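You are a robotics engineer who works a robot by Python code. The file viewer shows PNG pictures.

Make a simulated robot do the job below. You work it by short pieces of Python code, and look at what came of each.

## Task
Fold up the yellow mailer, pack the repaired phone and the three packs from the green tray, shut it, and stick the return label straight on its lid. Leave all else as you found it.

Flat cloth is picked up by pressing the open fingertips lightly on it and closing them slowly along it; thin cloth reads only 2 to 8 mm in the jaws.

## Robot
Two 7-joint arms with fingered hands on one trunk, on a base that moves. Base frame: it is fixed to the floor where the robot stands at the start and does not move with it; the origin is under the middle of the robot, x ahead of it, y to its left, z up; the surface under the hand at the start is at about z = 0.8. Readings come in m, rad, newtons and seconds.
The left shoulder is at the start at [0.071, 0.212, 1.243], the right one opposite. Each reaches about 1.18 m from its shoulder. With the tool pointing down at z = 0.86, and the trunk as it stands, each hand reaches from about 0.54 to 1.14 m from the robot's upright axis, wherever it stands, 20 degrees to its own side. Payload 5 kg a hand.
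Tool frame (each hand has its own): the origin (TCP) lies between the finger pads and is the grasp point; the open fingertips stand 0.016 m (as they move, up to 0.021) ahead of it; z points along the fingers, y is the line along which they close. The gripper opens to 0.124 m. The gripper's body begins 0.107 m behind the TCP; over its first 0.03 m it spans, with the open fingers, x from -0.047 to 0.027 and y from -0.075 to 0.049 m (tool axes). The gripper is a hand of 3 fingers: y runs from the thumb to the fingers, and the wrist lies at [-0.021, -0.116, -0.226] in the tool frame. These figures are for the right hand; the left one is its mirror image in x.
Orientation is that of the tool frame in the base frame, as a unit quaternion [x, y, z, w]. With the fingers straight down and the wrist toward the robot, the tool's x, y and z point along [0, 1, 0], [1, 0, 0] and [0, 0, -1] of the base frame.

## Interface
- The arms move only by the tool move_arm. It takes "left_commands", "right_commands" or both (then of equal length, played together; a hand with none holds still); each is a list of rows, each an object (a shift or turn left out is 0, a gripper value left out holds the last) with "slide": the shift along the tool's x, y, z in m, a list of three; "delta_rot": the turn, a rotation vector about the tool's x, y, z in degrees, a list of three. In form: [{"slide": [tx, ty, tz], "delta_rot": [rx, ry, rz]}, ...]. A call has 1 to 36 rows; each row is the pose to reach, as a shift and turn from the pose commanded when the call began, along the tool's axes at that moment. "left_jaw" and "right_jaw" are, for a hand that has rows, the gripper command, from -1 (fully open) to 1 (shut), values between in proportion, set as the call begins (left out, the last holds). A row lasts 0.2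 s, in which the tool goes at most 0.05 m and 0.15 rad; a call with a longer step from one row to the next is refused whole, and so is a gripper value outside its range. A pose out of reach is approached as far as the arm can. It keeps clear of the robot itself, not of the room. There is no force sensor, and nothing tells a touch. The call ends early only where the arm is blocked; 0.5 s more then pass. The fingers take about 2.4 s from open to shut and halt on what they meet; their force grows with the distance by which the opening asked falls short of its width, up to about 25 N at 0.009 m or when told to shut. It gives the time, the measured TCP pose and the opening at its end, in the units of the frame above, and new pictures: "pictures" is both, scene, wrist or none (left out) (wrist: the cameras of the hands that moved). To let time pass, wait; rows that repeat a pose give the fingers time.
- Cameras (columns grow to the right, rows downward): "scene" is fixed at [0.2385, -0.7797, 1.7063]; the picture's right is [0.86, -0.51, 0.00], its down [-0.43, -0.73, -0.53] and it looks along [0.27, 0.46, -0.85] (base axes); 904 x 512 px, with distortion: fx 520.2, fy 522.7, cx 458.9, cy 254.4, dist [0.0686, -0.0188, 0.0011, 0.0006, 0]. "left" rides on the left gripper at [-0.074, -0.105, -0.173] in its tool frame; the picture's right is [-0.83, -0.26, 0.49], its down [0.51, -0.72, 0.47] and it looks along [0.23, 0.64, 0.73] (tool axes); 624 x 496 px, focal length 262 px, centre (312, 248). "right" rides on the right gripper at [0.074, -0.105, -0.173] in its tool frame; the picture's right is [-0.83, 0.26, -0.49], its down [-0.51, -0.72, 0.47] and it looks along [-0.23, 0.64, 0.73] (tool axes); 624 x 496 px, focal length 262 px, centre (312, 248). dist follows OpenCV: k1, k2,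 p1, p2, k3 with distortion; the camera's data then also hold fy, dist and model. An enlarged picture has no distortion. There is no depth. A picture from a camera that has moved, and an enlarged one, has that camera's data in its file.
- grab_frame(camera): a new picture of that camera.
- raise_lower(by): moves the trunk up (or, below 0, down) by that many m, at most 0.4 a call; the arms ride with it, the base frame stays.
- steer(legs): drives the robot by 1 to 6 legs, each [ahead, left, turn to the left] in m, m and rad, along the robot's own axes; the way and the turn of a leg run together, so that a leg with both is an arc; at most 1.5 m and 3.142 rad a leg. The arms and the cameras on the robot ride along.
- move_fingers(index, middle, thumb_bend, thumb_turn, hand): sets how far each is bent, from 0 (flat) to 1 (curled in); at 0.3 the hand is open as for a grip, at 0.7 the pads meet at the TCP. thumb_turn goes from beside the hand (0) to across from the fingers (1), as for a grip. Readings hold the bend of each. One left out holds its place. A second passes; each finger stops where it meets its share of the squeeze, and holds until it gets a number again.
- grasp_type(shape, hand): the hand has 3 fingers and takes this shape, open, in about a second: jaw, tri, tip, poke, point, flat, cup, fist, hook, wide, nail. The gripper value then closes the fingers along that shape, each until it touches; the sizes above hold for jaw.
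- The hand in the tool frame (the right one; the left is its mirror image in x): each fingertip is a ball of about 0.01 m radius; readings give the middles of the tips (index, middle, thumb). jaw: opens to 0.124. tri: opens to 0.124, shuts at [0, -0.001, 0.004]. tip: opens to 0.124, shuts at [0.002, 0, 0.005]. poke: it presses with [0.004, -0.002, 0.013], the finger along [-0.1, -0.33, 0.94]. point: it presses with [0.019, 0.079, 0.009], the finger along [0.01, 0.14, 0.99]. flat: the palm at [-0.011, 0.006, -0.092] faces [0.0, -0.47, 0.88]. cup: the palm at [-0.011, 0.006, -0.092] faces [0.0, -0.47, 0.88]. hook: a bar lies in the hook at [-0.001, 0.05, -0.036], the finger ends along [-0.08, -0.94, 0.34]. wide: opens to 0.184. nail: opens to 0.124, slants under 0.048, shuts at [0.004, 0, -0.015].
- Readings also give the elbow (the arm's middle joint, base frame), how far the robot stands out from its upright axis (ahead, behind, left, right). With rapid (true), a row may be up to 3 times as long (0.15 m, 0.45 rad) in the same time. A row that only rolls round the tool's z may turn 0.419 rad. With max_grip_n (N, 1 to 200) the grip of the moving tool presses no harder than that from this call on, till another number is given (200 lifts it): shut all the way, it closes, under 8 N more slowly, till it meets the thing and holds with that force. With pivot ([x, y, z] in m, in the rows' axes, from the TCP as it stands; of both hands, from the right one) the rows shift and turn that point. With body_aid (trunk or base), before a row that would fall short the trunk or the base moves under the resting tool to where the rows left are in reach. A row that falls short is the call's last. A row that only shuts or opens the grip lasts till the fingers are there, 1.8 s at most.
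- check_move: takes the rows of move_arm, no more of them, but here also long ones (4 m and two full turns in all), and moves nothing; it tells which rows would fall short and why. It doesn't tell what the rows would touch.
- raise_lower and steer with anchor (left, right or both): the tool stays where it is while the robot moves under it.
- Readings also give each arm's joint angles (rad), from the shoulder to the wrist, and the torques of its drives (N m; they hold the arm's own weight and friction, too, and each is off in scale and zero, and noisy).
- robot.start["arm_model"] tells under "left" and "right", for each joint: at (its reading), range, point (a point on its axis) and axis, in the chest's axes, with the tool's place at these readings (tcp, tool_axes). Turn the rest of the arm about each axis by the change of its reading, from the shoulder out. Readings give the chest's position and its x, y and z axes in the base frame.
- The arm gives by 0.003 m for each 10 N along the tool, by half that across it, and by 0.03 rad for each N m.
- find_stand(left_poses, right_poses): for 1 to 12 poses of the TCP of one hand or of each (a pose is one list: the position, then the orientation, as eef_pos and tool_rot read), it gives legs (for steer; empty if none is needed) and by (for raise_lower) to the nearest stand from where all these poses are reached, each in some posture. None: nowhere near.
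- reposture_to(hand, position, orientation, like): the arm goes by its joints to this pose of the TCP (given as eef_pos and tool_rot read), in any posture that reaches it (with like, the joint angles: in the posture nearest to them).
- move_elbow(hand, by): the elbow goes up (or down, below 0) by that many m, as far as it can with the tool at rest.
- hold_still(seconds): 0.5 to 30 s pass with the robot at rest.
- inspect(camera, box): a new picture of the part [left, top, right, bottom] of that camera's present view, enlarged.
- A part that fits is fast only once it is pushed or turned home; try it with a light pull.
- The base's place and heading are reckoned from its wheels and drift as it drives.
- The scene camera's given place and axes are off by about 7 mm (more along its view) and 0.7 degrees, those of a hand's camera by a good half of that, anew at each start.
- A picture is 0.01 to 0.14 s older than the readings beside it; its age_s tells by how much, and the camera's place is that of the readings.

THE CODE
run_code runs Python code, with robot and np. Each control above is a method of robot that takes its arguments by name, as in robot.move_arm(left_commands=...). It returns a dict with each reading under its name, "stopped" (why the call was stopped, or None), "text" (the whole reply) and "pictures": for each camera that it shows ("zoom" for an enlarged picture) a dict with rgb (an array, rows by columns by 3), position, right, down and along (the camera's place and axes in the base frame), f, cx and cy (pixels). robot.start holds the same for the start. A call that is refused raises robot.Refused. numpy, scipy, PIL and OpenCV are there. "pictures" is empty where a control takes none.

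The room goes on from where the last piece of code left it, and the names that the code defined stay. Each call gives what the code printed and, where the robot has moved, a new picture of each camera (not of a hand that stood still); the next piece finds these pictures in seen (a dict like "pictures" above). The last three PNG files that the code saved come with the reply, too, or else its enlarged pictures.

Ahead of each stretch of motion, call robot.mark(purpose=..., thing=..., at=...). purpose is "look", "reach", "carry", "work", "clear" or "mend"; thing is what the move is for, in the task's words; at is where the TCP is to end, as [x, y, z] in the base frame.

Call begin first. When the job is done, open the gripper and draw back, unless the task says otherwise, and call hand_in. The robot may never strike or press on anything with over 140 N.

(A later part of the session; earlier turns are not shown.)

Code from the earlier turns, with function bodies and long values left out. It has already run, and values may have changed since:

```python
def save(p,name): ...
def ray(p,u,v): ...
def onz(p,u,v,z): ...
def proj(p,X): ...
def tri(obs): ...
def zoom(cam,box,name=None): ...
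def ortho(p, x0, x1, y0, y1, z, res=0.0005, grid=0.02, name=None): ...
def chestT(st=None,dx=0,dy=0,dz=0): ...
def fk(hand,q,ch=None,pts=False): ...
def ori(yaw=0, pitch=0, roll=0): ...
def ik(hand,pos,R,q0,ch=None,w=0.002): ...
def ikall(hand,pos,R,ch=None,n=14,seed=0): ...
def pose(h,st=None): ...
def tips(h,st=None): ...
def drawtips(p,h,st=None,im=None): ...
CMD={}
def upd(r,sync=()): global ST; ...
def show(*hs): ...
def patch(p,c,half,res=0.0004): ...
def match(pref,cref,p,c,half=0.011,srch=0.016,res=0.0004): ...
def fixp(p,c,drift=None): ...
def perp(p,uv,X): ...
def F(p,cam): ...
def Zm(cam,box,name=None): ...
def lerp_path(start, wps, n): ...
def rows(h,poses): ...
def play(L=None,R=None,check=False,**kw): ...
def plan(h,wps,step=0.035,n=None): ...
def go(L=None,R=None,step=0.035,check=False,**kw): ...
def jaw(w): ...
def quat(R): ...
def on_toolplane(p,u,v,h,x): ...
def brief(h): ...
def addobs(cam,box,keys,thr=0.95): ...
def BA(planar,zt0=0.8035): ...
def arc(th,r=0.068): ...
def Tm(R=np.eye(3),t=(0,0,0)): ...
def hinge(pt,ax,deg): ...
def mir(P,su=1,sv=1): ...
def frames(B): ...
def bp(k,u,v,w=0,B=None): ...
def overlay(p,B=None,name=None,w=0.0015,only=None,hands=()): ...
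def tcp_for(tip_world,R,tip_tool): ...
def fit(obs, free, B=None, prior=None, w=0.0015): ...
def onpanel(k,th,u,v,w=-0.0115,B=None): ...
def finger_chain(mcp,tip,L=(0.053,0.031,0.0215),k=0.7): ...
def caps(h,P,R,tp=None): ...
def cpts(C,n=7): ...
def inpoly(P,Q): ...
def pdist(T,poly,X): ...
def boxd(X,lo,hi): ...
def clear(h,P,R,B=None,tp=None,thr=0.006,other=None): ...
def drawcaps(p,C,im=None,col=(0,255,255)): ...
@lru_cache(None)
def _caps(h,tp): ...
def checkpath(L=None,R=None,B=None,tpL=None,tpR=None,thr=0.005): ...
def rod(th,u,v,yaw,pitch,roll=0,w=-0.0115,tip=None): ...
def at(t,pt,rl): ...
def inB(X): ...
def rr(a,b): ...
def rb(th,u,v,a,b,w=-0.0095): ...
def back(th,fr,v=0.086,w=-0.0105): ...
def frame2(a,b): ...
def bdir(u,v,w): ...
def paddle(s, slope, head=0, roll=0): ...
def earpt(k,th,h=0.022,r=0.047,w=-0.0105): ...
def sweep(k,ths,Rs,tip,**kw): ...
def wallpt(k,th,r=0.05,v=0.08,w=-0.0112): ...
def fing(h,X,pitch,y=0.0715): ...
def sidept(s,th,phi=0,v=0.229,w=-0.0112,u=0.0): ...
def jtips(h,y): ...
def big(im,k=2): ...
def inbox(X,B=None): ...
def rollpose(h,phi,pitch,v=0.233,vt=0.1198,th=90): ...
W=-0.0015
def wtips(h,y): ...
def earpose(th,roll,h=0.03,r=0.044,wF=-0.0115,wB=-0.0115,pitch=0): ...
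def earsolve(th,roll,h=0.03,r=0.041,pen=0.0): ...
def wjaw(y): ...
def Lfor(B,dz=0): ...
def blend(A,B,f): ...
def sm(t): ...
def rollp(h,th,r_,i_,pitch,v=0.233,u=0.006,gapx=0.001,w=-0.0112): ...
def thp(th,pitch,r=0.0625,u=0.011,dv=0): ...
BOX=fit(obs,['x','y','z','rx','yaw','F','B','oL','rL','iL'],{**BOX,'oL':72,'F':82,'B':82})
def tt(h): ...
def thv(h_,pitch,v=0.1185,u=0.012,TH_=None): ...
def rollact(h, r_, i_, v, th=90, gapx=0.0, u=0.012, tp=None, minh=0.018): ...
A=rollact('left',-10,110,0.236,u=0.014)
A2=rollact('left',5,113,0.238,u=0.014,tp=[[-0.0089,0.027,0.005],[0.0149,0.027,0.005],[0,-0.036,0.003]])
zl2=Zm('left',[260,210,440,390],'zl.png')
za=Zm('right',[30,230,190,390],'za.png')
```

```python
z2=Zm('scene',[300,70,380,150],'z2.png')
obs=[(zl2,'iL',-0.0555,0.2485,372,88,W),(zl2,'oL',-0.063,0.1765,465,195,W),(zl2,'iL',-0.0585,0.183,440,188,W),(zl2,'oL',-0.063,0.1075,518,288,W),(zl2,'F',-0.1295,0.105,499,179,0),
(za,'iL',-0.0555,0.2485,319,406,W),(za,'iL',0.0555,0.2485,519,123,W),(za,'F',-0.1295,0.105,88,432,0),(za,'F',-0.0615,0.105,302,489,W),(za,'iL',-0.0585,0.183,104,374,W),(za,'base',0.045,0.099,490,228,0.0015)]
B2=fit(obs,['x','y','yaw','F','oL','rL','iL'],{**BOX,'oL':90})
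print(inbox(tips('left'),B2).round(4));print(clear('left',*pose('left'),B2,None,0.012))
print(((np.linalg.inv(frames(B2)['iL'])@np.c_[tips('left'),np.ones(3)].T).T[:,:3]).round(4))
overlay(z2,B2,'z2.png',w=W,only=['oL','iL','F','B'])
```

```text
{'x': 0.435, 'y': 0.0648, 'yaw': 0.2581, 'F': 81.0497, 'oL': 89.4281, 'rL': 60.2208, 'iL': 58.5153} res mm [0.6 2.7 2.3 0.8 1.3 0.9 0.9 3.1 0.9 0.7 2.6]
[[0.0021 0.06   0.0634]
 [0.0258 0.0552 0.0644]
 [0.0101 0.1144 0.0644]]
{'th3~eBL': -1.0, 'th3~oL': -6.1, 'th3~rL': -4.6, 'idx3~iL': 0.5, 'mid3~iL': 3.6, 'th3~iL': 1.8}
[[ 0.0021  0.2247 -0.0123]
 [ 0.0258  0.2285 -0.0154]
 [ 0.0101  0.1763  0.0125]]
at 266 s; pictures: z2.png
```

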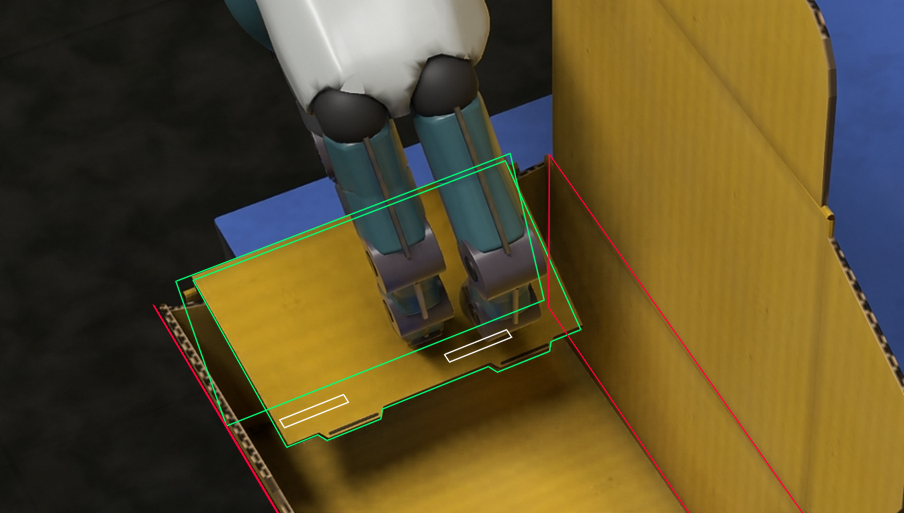

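```python
obs+=[(z2,'oL',-0.063,0.1765,184,292,W),(z2,'iL',-0.0585,0.183,192,275,W),(z2,'iL',-0.0555,0.2485,287,445,W),(z2,'iL',0.0555,0.2485,581,325,W),(z2,'F',-0.1295,0.105,165,307,0),(z2,'B',0.1295,0.105,549,157,0),(z2,'lid',0.2485,-0.0975,827,212,0)]
B2=fit(obs,['x','y','z','yaw','F','B','oL','rL','iL'],{**BOX,'oL':94,'rL':10,'iL':105})
print(inbox(tips('left'),B2).round(4));print(clear('left',*pose('left'),B2,None,0.012))
print(((np.linalg.inv(frames(B2)['iL'])@np.c_[tips('left'),np.ones(3)].T).T[:,:3]).round(4))
overlay(z2,B2,'z2.png',w=W,only=['oL','iL','F','B']);overlay(zl2,B2,'zl.png',w=W,only=['oL','rL','iL','F','eFL']);overlay(za,B2,'za.png',w=W,only=['oL','rL','iL','F','eFL'])
```

```text
{'x': 0.4363, 'y': 0.066, 'z': 0.7993, 'yaw': 0.8411, 'F': 81.3003, 'B': 79.342, 'oL': 93.1024, 'rL': 5.8529, 'iL': 109.6947} res mm [1.3 0.2 1.8 0.8 0.5 0.9 0.5 0.7 1.7 1.2 0.8 0.8 0.8 0.3 0.4 1.8 1.7 3.2]
[[0.0014 0.0588 0.0661]
 [0.0251 0.0538 0.067 ]
 [0.01   0.1131 0.0671]]
{'th3~eBL': -0.6, 'th3~oL': -3.1, 'th3~rL': -2.8, 'idx3~iL': 1.2, 'mid3~iL': 4.4, 'th3~iL': 0.5}
[[ 0.0014  0.226  -0.013 ]
 [ 0.0251  0.2299 -0.0162]
 [ 0.01    0.1779  0.0122]]
at 266 s; pictures: z2.png, zl.png, za.png
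```

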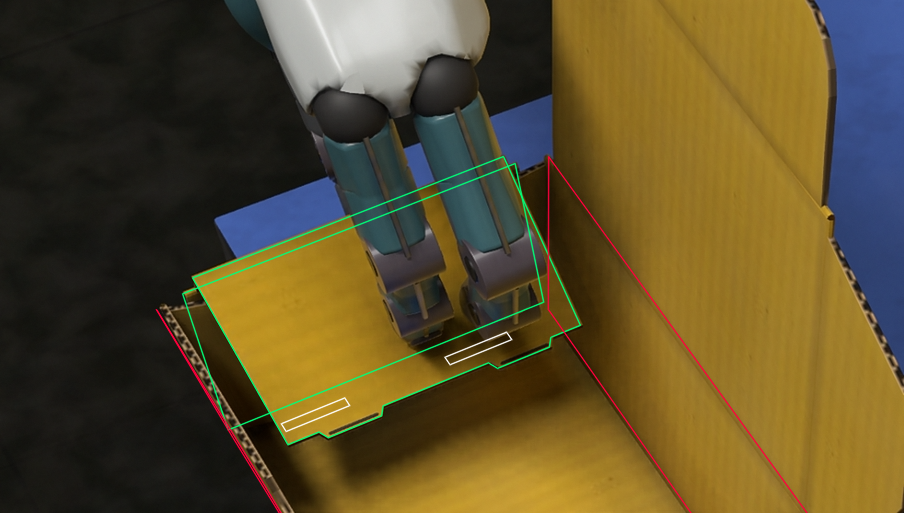

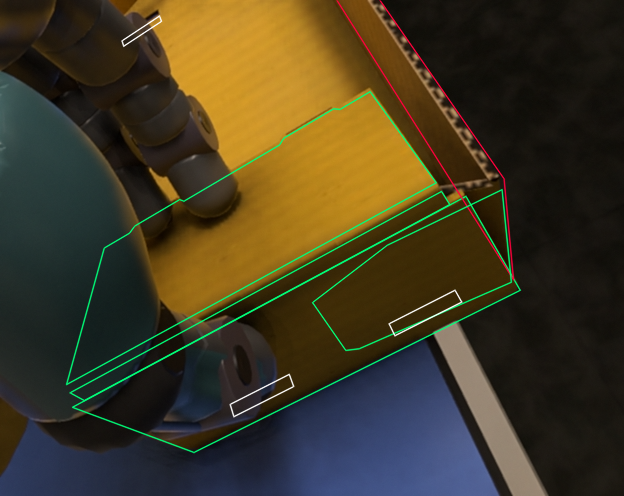

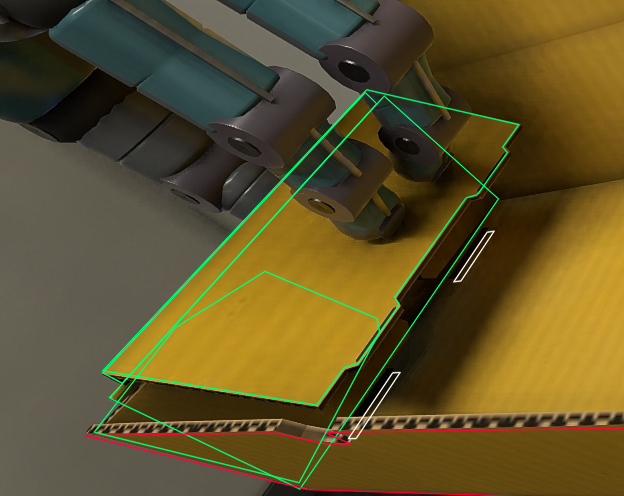

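```python
BOX.update(B2);BOX.update(z=0.802,oL=90);Y=BOX['yaw']
FT=np.array([0.0035,0.0225,0.0045])
def fp(r_,i_,v,pitch=0,u=0.016,FT_=None):
    R=ori(Y-90,pitch);X=bp('iL',u,v,-0.0108,{**BOX,'rL':r_,'iL':i_});P=tcp_for(X,R,FT if FT_ is None else FT_);print(inbox(X).round(4),'thumb',inbox(P+R@[0,-0.0325,0.0035]).round(4));return P,R
L=[fp(20,105,0.228),fp(32,101,0.229),fp(44,97,0.230),fp(55,93,0.231)]
robot.mark(purpose='mend',thing='yellow mailer',at=L[-1][0].tolist())
r=play(L=L)
show('left');print(inbox(tips('left')).round(4))
BOX.update(rL=55,iL=93)
zl2=Zm('left',[260,210,440,390],'zl.png');za=Zm('right',[30,230,190,390],'za.png');z2=Zm('scene',[300,70,380,150]);overlay(z2,BOX,'z2.png',w=W,only=['oL','iL','F','B'])
```

```text
[[0.016  0.0622 0.0581]] thumb [[0.0125 0.1172 0.0591]]
[[0.016 0.063 0.051]] thumb [[0.0125 0.118  0.052 ]]
[[0.016  0.065  0.0439]] thumb [[0.0125 0.12   0.0449]]
[[0.016  0.0676 0.0377]] thumb [[0.0125 0.1226 0.0387]]
left pos [0.4456 0.1494 0.8673] err mm [-1.9 -6.8 23.1] rot err [-2.3  0.1  0.2] gap 0.0366 bend [0.61, 0.59, 0.58, 1.0]
   tips [[0.4373, 0.1245, 0.864], [0.4609, 0.1215, 0.8643], [0.4442, 0.1801, 0.8624]] 
   tool tips [[-0.0087, 0.0246, 0.0043], [0.0148, 0.028, 0.0041], [-0.0008, -0.0309, 0.0037]] 
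   q [0.99, 0.763, -0.538, 1.965, 1.466, -1.452, -0.777] tq [9.51, 15.37, -0.94, -3.67, -5.09, -3.87, -1.13] elbow [0.1323, 0.5295, 0.9501]
[[0.0019 0.0585 0.062 ]
 [0.0254 0.0552 0.0623]
 [0.0096 0.114  0.0604]]
at 267 s; pictures: scene, left, zl.png, za.png, z2.png
```

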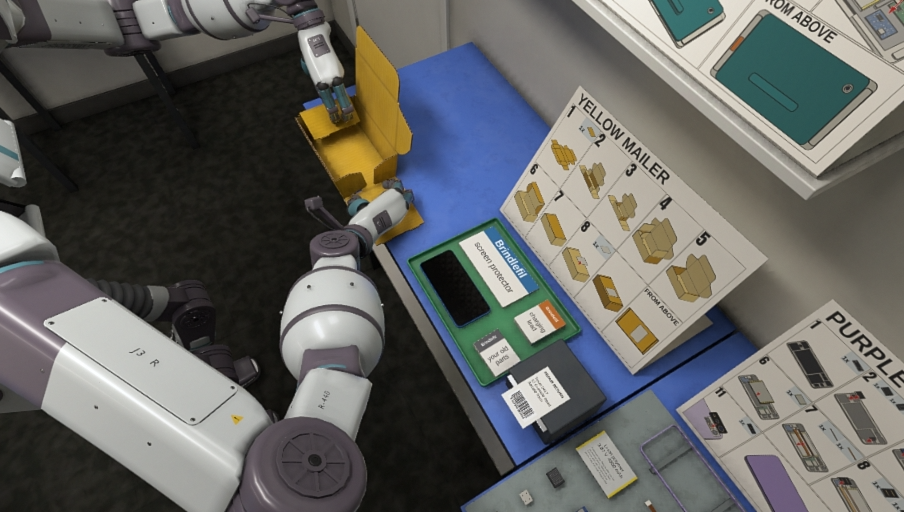

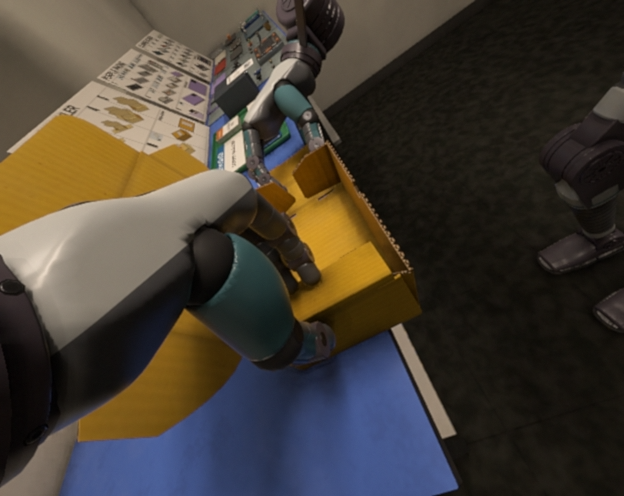

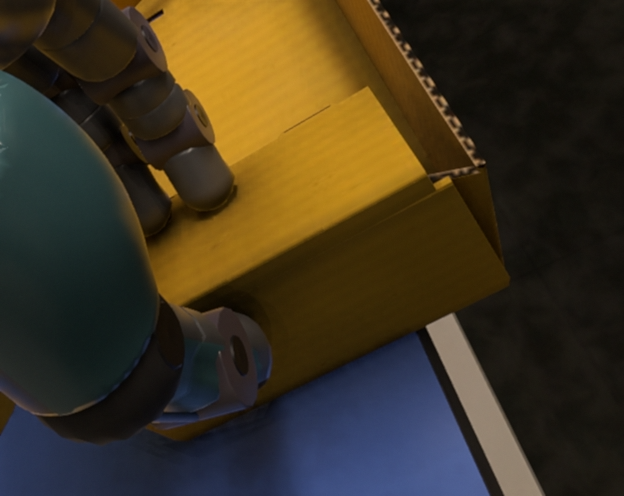

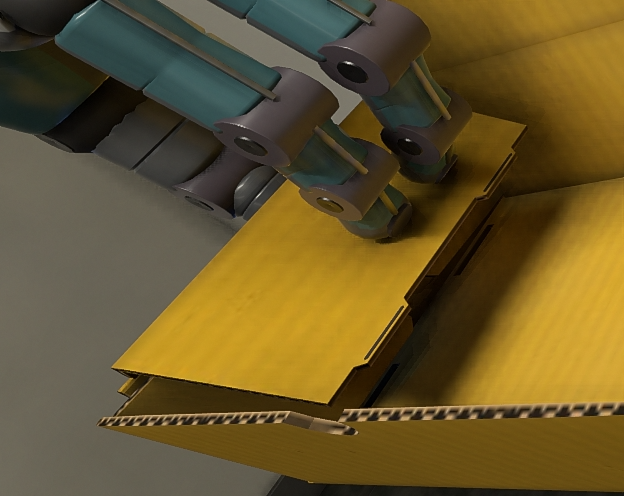

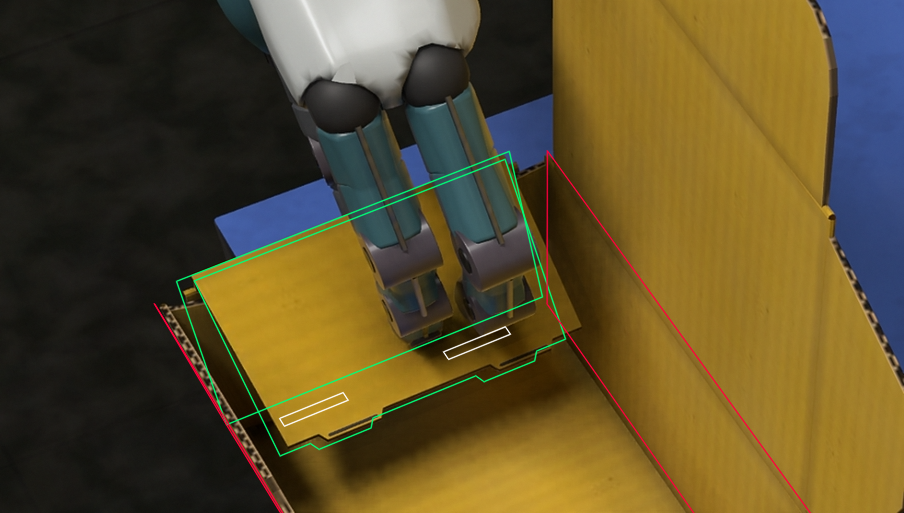

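```python
BOX.update(rL=6,iL=90)
TH=np.array([0.0,-0.032,0.0036])
L=[thv(0.066,2,v=0.1175,u=0.011),thv(0.074,4,v=0.118,u=0.011),thv(0.080,4,v=0.1165,u=0.011),thv(0.083,3,v=0.1135,u=0.011)]
robot.mark(purpose='mend',thing='yellow mailer',at=L[-1][0].tolist())
r=play(L=L)
show('left');print(inbox(tips('left')).round(4))
zl2=Zm('left',[260,210,440,390],'zl.png');za=Zm('right',[30,230,190,390],'za.png');z2=Zm('scene',[300,70,380,150]);overlay(z2,BOX,'z2.png',w=W,only=['oL','iL','F','B'])
```

```text
left pos [0.4464 0.1482 0.8908] err mm [0.3 0.4 0.5] rot err [ 0.  -0.2  0.3] gap 0.0315 bend [0.63, 0.6, 0.58, 1.0]
   tips [[0.4385, 0.1278, 0.8868], [0.462, 0.1229, 0.8882], [0.445, 0.1788, 0.8855]] 
   tool tips [[-0.0083, 0.02, 0.005], [0.0151, 0.0254, 0.004], [-0.0008, -0.0309, 0.0037]] 
   q [1.012, 0.764, -0.524, 1.991, 1.487, -1.468, -0.745] tq [33.13, 7.7, 14.84, 8.22, 1.68, 1.75, -0.22] elbow [0.1377, 0.5321, 0.9539]
[[0.0031 0.0618 0.0848]
 [0.0265 0.0566 0.0862]
 [0.0103 0.1127 0.0835]]
at 269 s; pictures: scene, left, zl.png, za.png, z2.png
```

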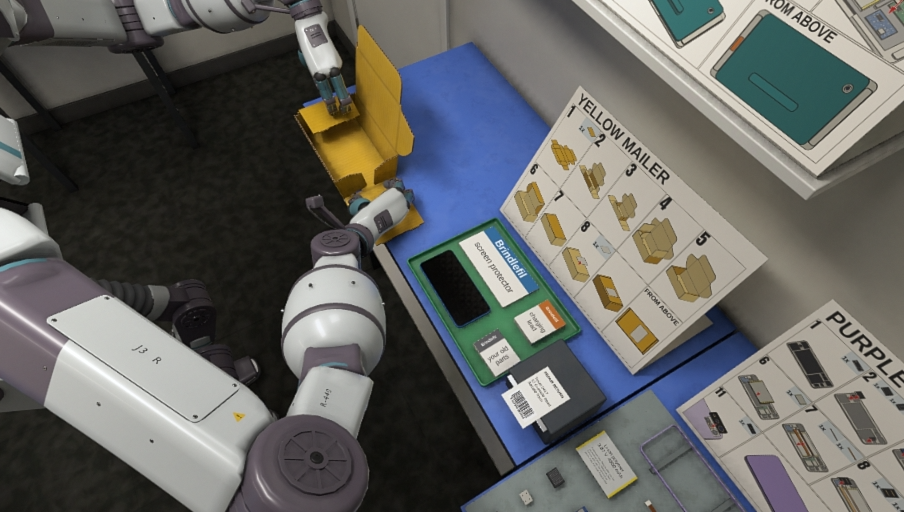

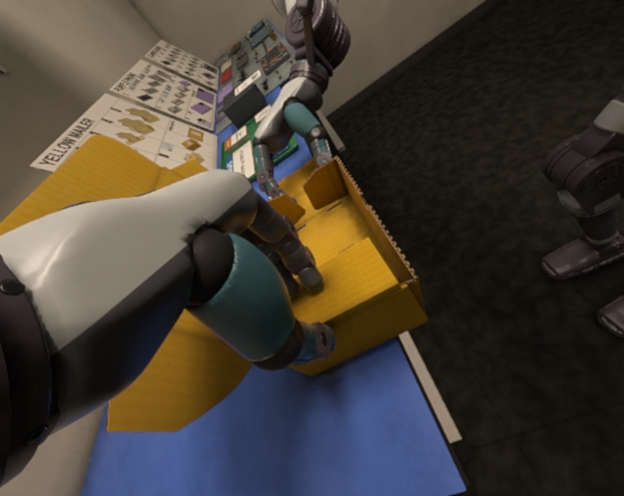

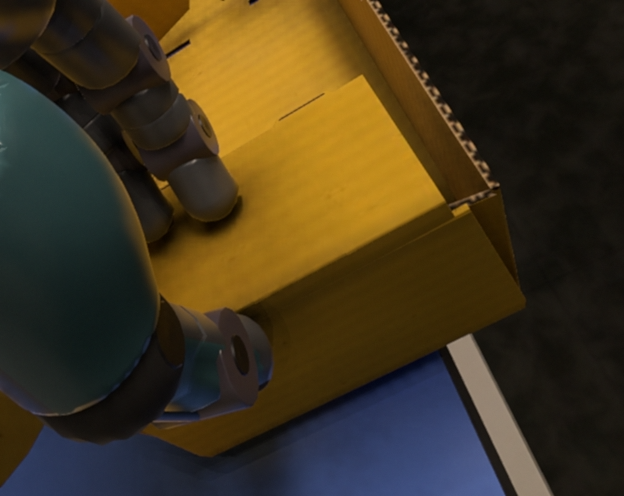

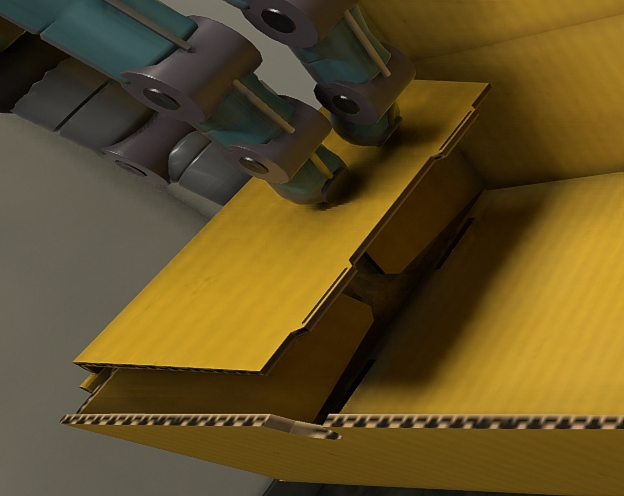

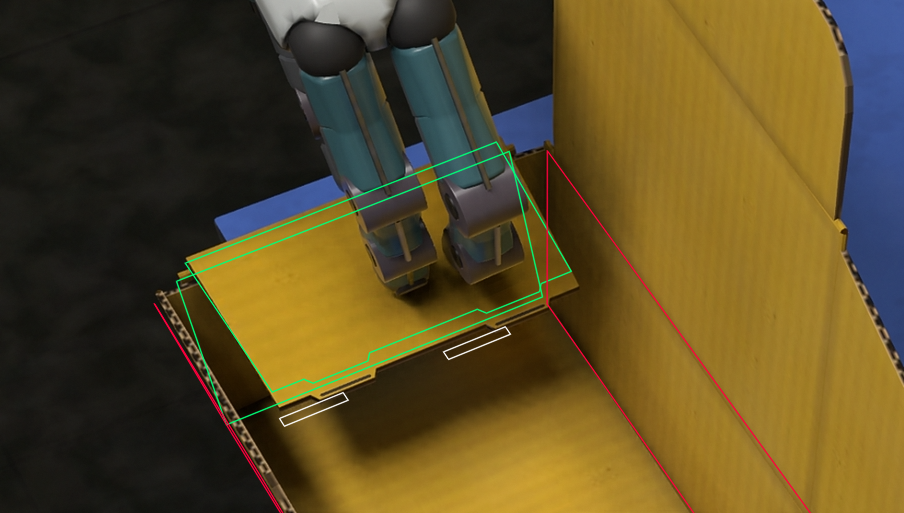

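```python
TH=np.array([0.0,-0.031,0.0036])
L=[thv(0.082,4,v=0.110,u=0.012),thv(0.080,5,v=0.105,u=0.013),thv(0.078,6,v=0.100,u=0.014)]
r=play(L=L)
show('left');print(inbox(tips('left')).round(4));show('right')
zl2=Zm('left',[260,210,440,390],'zl.png');za=Zm('right',[30,230,190,390],'za.png');z2=Zm('scene',[300,70,380,150]);overlay(z2,BOX,'z2.png',w=W,only=['oL','iL','F','B'])
```

```text
left pos [0.4494 0.1375 0.8871] err mm [0.1 1.8 0.3] rot err [0.4 0.3 0.2] gap 0.0351 bend [0.63, 0.6, 0.56, 1.0]
   tips [[0.4414, 0.117, 0.8841], [0.4649, 0.1121, 0.8855], [0.4472, 0.1741, 0.8794]] 
   tool tips [[-0.0083, 0.02, 0.005], [0.0151, 0.0254, 0.004], [-0.0015, -0.0372, 0.0041]] 
   q [0.998, 0.745, -0.517, 1.976, 1.503, -1.443, -0.761] tq [32.65, 4.17, 13.38, 11.8, 2.11, 2.62, -0.22] elbow [0.136, 0.5218, 0.9455]
[[0.0059 0.0509 0.0821]
 [0.0293 0.0457 0.0835]
 [0.0125 0.108  0.0774]]
right pos [ 0.4316 -0.0817  0.8287] err mm [ 1.8 -0.8  9.2] rot err [ 0.3 -1.7 -0. ] gap 0.0492 bend [0.54, 0.54, 0.54, 1.0]
   tips [[0.4664, -0.0769, 0.8333], [0.4665, -0.0912, 0.8142], [0.3956, -0.0751, 0.8255]] 
   tool tips [[0.0078, 0.0342, 0.005], [-0.016, 0.0353, 0.0041], [-0.0002, -0.0366, 0.0034]] 
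   q [1.644, 1.115, -1.923, 2.196, 2.691, 0.485, -0.332] tq [14.44, 7.42, 4.02, 3.64, 0.87, -0.5, -0.22] elbow [0.1413, -0.6286, 1.1366]
at 270 s; pictures: scene, left, zl.png, za.png, z2.png
```

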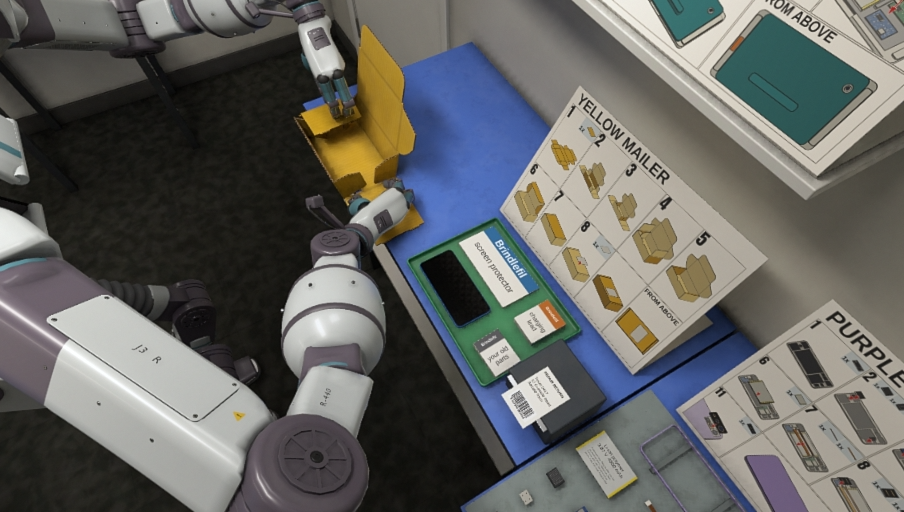

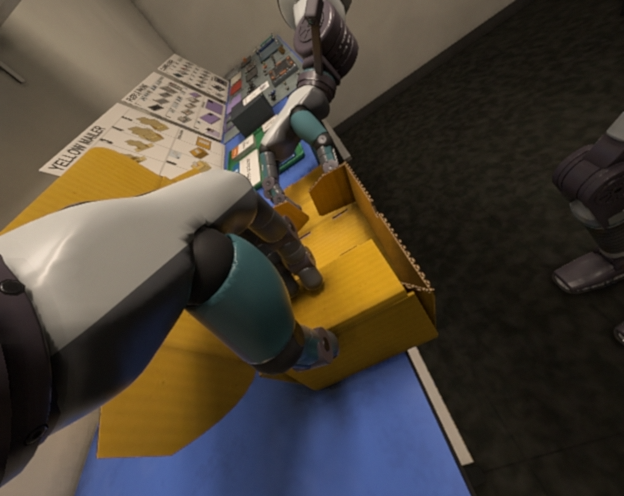

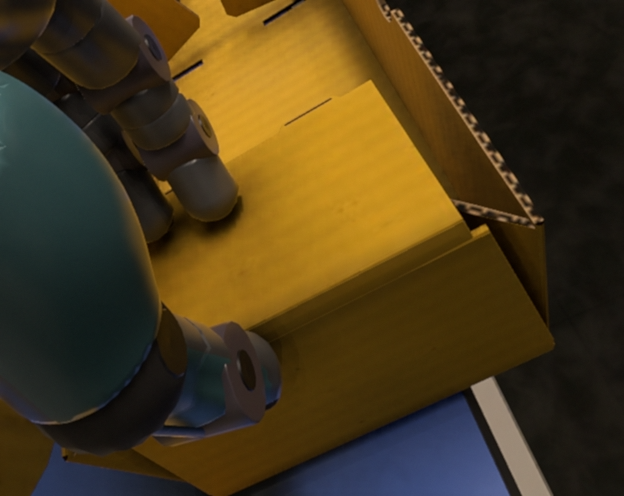

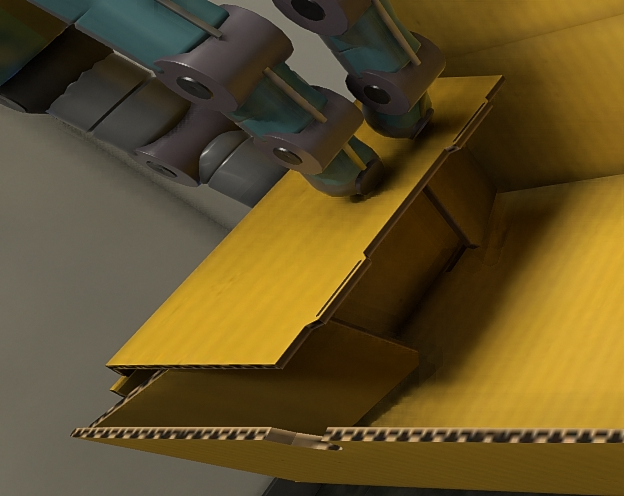

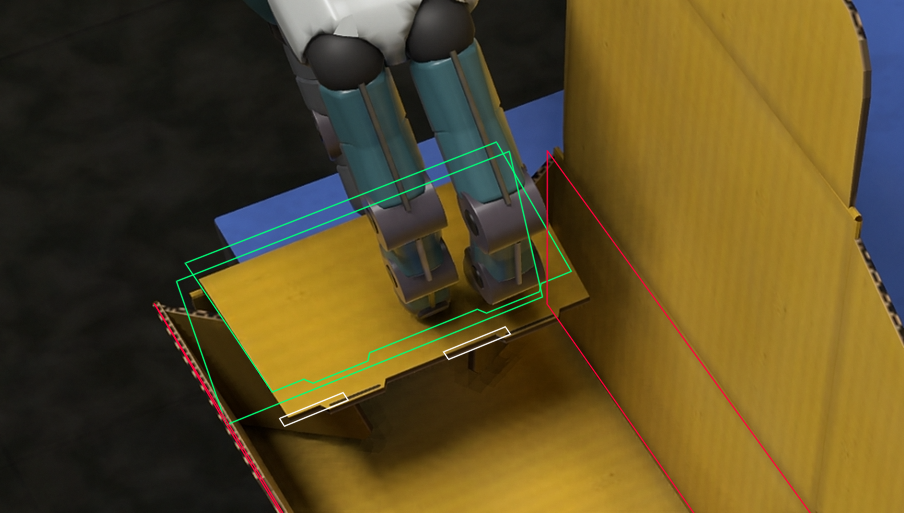

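```python
TH=np.array([0.0,-0.034,0.0038])
L=[thv(0.078,8,v=0.113,u=0.014),thv(0.074,11,v=0.119,u=0.014),thv(0.067,14,v=0.1215,u=0.014),thv(0.061,14,v=0.1215,u=0.014)]
r=play(L=L)
show('left');print(inbox(tips('left')).round(4))
zl2=Zm('left',[260,210,440,390],'zl.png');za=Zm('right',[30,230,190,390],'za.png');z2=Zm('scene',[300,70,380,150]);overlay(z2,BOX,'z2.png',w=W,only=['oL','iL','F','B'])
```

```text
left pos [0.4502 0.1544 0.8754] err mm [ 1.2 -1.2  0.5] rot err [0.2 0.  0.2] gap 0.0335 bend [0.63, 0.6, 0.57, 1.0]
   tips [[0.4423, 0.1336, 0.8753], [0.4658, 0.1291, 0.8776], [0.4494, 0.1831, 0.8658]] 
   tool tips [[-0.0083, 0.02, 0.005], [0.0151, 0.0254, 0.004], [-0.0003, -0.0302, 0.0025]] 
   q [0.899, 0.768, -0.424, 1.93, 1.623, -1.37, -0.902] tq [31.12, 10.73, 13.29, 9.71, 1.87, 1.33, -0.12] elbow [0.1077, 0.5304, 0.9332]
[[0.007  0.0676 0.0733]
 [0.0304 0.0627 0.0756]
 [0.0148 0.117  0.0638]]
at 272 s; pictures: scene, left, zl.png, za.png, z2.png
```

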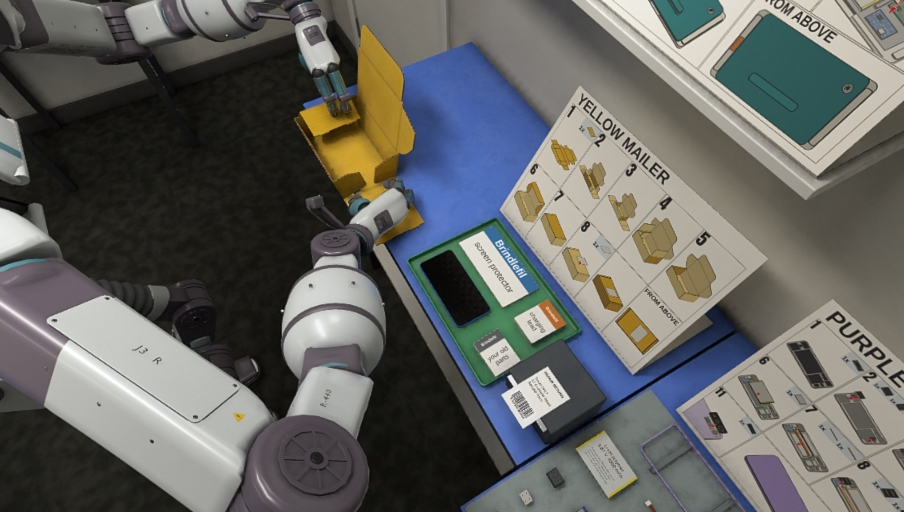

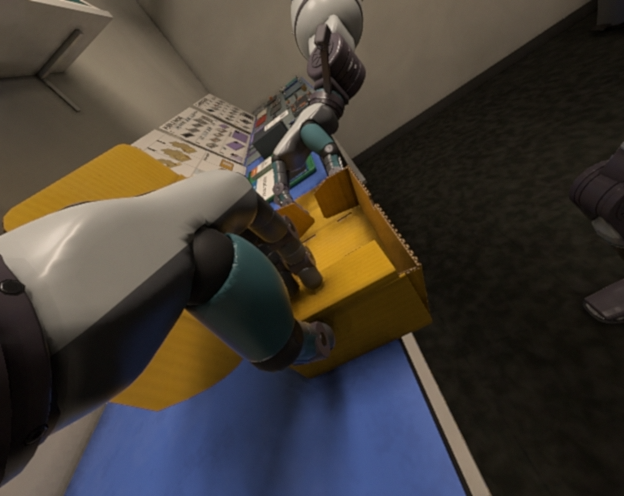

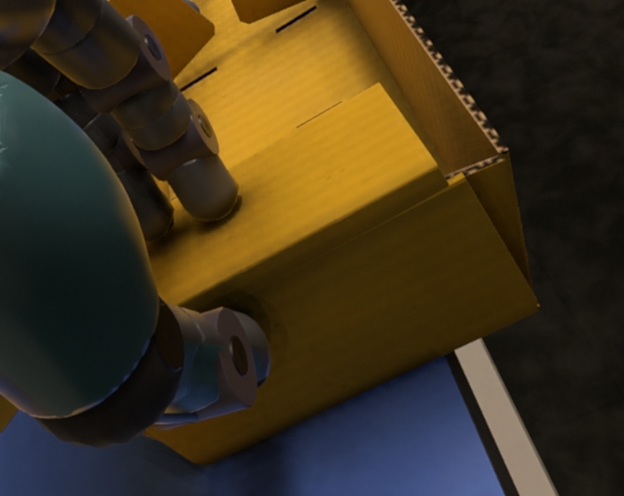

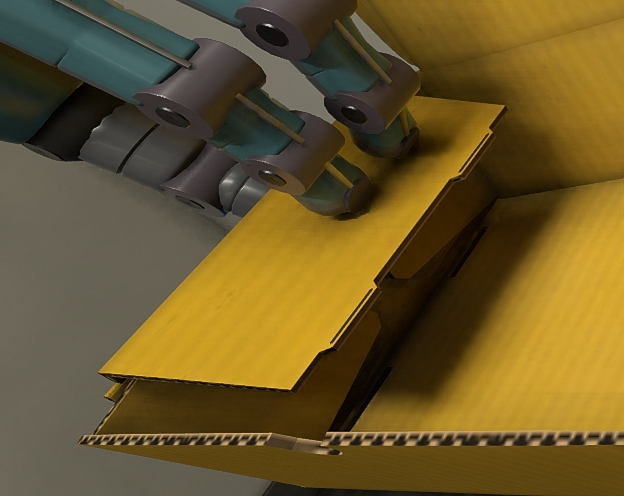

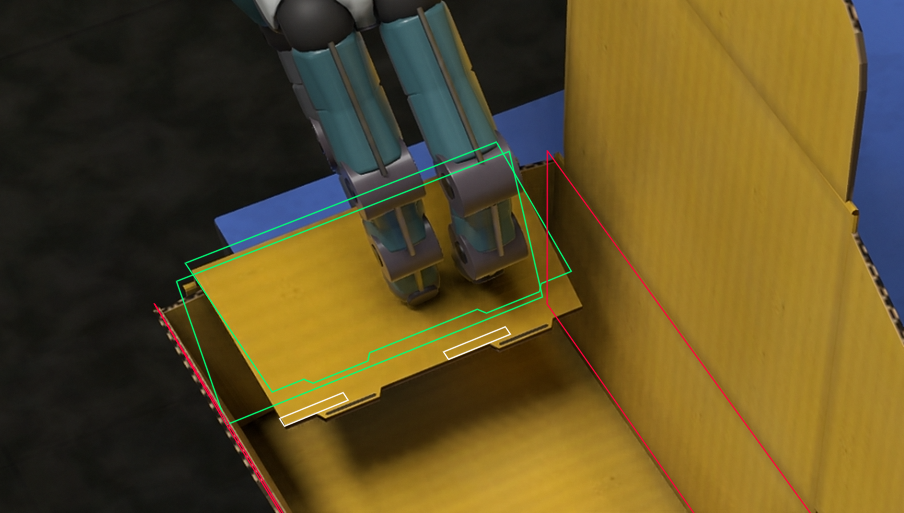

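```python
obs=[(zl2,'iL',-0.0555,0.2485,378,82,W),(zl2,'oL',-0.063,0.1765,466,179,W),(zl2,'iL',-0.0585,0.183,441,168,W),(zl2,'oL',-0.063,0.1075,539,306,W),(zl2,'F',-0.1295,0.105,505,151,0),(zl2,'base',-0.045,-0.099,316,11,0.0015),
(za,'iL',-0.0555,0.2485,290,388,W),(za,'iL',0.0555,0.2485,504,105,W),(za,'F',-0.1295,0.105,80,441,0),(za,'F',-0.0615,0.105,304,487,W),(za,'iL',-0.0585,0.183,99,373,W),(za,'base',0.045,0.099,487,227,0.0015),
(z2,'oL',-0.063,0.1765,183,287,W),(z2,'iL',-0.0585,0.183,191,271,W),(z2,'iL',-0.0555,0.2485,285,426,W),(z2,'iL',0.0555,0.2485,582,305,W),(z2,'F',-0.1295,0.105,156,311,0),(z2,'B',0.1295,0.105,557,156,0),(z2,'lid',0.2485,-0.0975,851,207,0)]
B2=fit(obs,['x','y','z','yaw','F','B','oL','rL','iL'],{**BOX,'oL':90,'rL':10,'iL':105})
print(inbox(tips('left'),B2).round(4));print(clear('left',*pose('left'),B2,None,0.012))
BOX.update(B2);BOX.update(z=0.802);Y=BOX['yaw'];print(inbox(tips('left')).round(4))
```

```text
{'x': 0.4371, 'y': 0.0648, 'z': 0.8016, 'yaw': 0.7796, 'F': 78.868, 'B': 77.2733, 'oL': 90.5804, 'rL': 16.1558, 'iL': 91.9775} res mm [0.1 0.8 3.1 1.4 0.3 0.5 0.7 0.5 0.8 2.1 0.4 1.7 1.3 0.6 1.1 0.9 1.4 1.9 2.1]
[[0.0061 0.0688 0.0738]
 [0.0296 0.0639 0.076 ]
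 [0.0139 0.1182 0.0642]]
{'th3~eBL': 1.4, 'th3~oL': -1.0, 'th3~rL': 0.0, 'idx3~iL': -1.6, 'mid3~iL': 2.1, 'th3~iL': 4.9}
[[0.0061 0.0688 0.0733]
 [0.0296 0.0639 0.0756]
 [0.0139 0.1182 0.0638]]
at 272 s; pictures: none, as the robot has not moved
```

```python
TH=np.array([0.0,-0.0305,0.003])
robot.mark(purpose='mend',thing='yellow mailer',at=thv(0.044,0,v=0.1205,u=0.014)[0].tolist())
for seq in ([(0.059,8),(0.057,3)],[(0.051,1)],[(0.045,0)],[(0.040,0)]):
    r=play(L=[thv(h_,pt,v=0.1205,u=0.014) for h_,pt in seq])
    e=(pose('left')[0]-CMD['left'][0])*1000;print(seq,e.round(1),inbox(tips('left')).round(4).tolist())
    if e[2]>4.5: break
zl2=Zm('left',[260,210,440,390],'zl.png');za=Zm('right',[30,230,190,390],'za.png');z2=Zm('scene',[300,70,380,150],'z2.png')
```

```text
[(0.059, 8), (0.057, 3)] [1.3 0.1 0.3] [[0.0071, 0.07, 0.0579], [0.0305, 0.0648, 0.0592], [0.0148, 0.1203, 0.0579]]
[(0.051, 1)] [ 0.9 -0.4  0.8] [[0.0065, 0.0695, 0.0506], [0.0299, 0.0641, 0.0518], [0.0146, 0.1198, 0.0523]]
[(0.045, 0)] [ 0.8 -0.4  2.9] [[0.0066, 0.0696, 0.0459], [0.03, 0.0642, 0.047], [0.0151, 0.1202, 0.0481]]
[(0.04, 0)] [ 0.8 -1.9  4. ] [[0.007, 0.067, 0.0418], [0.03, 0.0627, 0.0432], [0.0151, 0.1187, 0.0442]]
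at 274 s; pictures: scene, left, zl.png, za.png, z2.png
```

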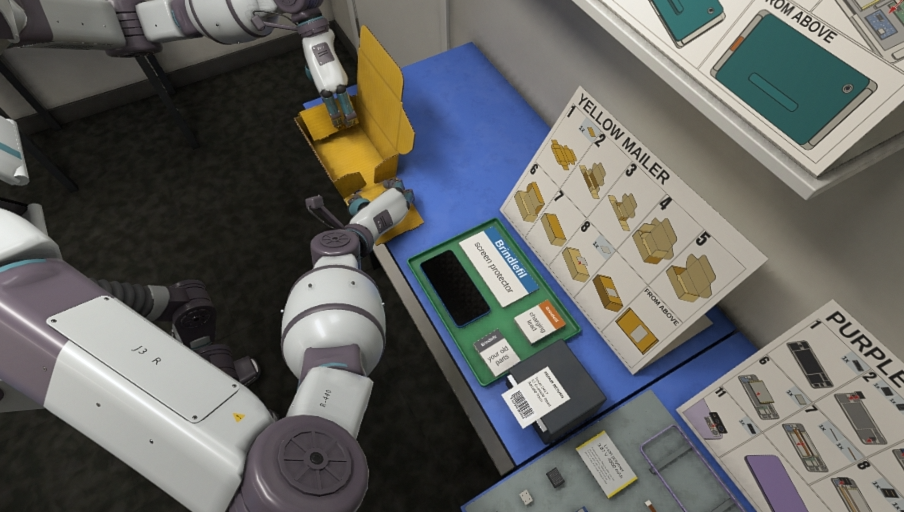

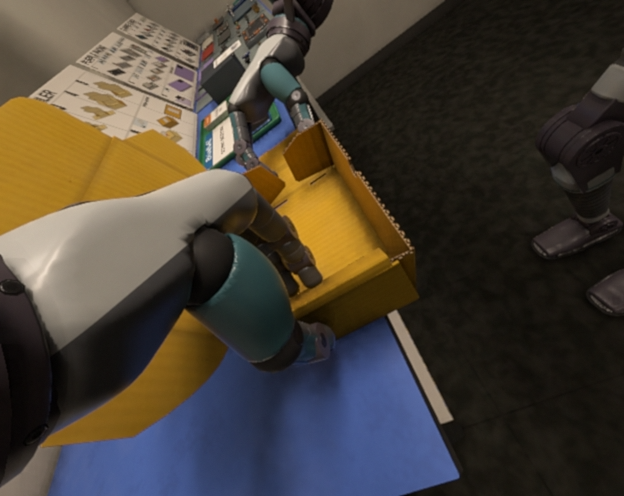

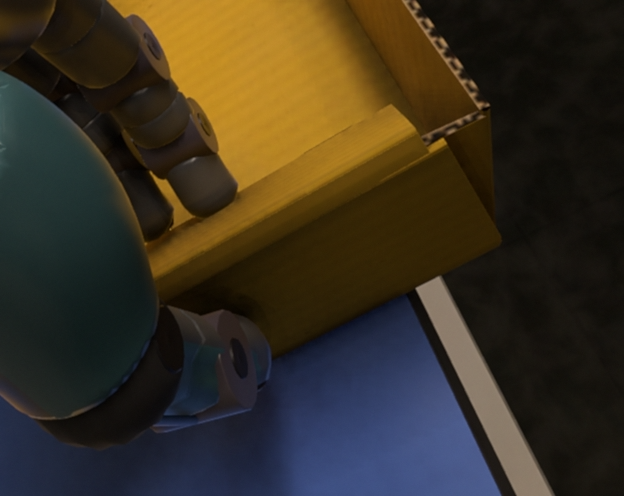

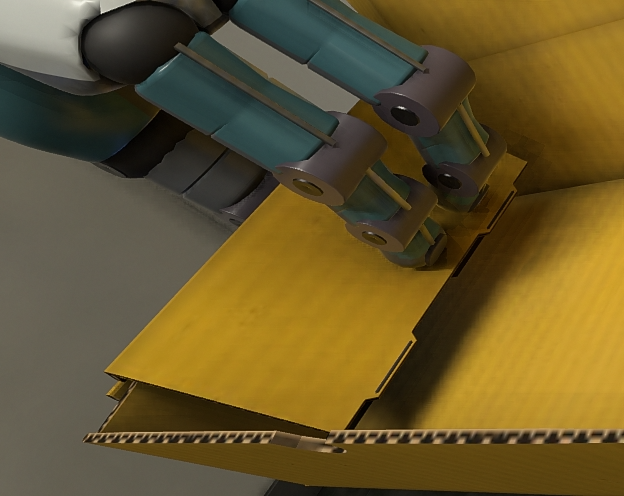

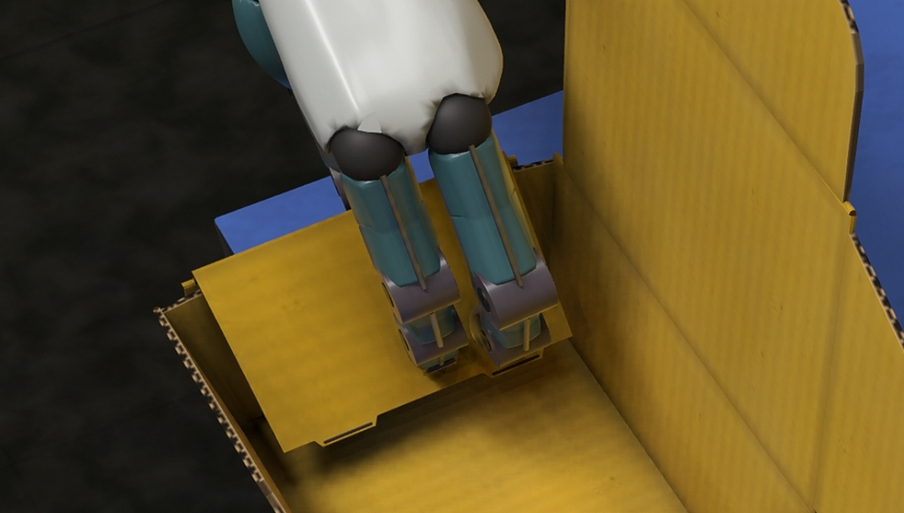

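```python
BOX.update(oL=90,rL=30,iL=112,eFR=84,eBR=80,iR=0)
Rs=ori(Y,0,66);Ps=tcp_for(bp('base',0.001,-0.097,0.041),Rs,[0,0,0.004])
m1=(bp('base',0.0,-0.152,0.035),ori(Y,0,58));mid=(bp('base',0.001,-0.142,0.046),ori(Y,0,64))
rows2=lerp_path(CMD['right'],[m1],2)[0]+lerp_path(m1,[mid],6)[0]+lerp_path(mid,[(Ps,Rs)],4)[0]
print(clear('right',Ps,Rs,BOX,wtips('right',0.096),0.008))
robot.mark(purpose='mend',thing='yellow mailer',at=Ps.tolist())
r=play(R=rows2,right_jaw=wjaw(0.096))
show('right');print(inbox(tips('right')).round(4))
Pl,_=pose('left');PL=(Pl+[0,0,0.001],CMD['left'][1])
r=play(L=[PL]*7,R=[(Ps,Rs)]*7,right_jaw=wjaw(0.075),max_grip_n=12)
show('right');print(inbox(tips('right')).round(4));show('left');print(inbox(tips('left')).round(4))
zl2=Zm('left',[260,210,440,390],'zl.png');za=Zm('right',[110,230,260,400],'za.png');z2=Zm('scene',[300,70,380,150],'z2.png')
```

```text
{'idx2~dR': 7.1}
right pos [ 0.4392 -0.0357  0.8432] err mm [-0.2  0.1 -1.4] rot err [ 0.2 -0.3 -0.1] gap 0.1713 bend [0.19, 0.2, 0.0, 1.0]
   tips [[0.5346, -0.0427, 0.8565], [0.5336, -0.0524, 0.8336], [0.3421, -0.0494, 0.8487]] 
   tool tips [[0.0085, 0.0954, -0.0127], [-0.0164, 0.0941, -0.0123], [0.0004, -0.0972, -0.0139]] 
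   q [1.438, 1.059, -1.674, 2.096, 2.436, 0.257, -0.065] tq [26.71, 11.82, 16.25, 8.83, -0.75, 0.29, -0.12] elbow [0.1378, -0.6146, 1.0933]
[[ 0.0961 -0.1088  0.0545]
 [ 0.0949 -0.1185  0.0316]
 [-0.0965 -0.1129  0.0467]]
right pos [ 0.4395 -0.0364  0.8438] err mm [ 0.1 -0.6 -0.8] rot err [ 0.1 -0.1 -0.1] gap 0.1303 bend [0.32, 0.32, 0.1, 0.97]
   tips [[0.5065, -0.028, 0.8489], [0.5075, -0.0381, 0.8272], [0.3595, -0.0402, 0.8438]] 
   tool tips [[0.0076, 0.0671, 0.0049], [-0.0164, 0.0679, 0.0045], [-0.001, -0.08, -0.0027]] 
   q [1.436, 1.063, -1.672, 2.098, 2.435, 0.255, -0.063] tq [27.67, 9.48, 15.31, 10.71, -0.68, 0.06, -0.08] elbow [0.1371, -0.6105, 1.0911]
[[ 0.0681 -0.0938  0.0469]
 [ 0.069  -0.1039  0.0252]
 [-0.079  -0.1039  0.0418]]
left pos [0.4534 0.1519 0.8479] err mm [ 2.4 -1.3  0.5] rot err [ 0.  -0.1 -0.2] gap 0.0346 bend [0.63, 0.6, 0.58, 1.0]
   tips [[0.4448, 0.1314, 0.8427], [0.4688, 0.1267, 0.8439], [0.4542, 0.1846, 0.8448]] 
   tool tips [[-0.0088, 0.0204, 0.0052], [0.0151, 0.0254, 0.004], [0.0011, -0.0327, 0.0031]] 
   q [0.993, 0.754, -0.569, 1.95, 1.421, -1.456, -0.791] tq [33.81, 7.86, 12.76, 9.11, 1.59, 1.71, -0.16] elbow [0.1324, 0.5224, 0.9469]
[[0.0086 0.0665 0.0407]
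 [0.0325 0.0614 0.0419]
 [0.0187 0.1196 0.0428]]
at 279 s; pictures: scene, right, zl.png, za.png, z2.png
```

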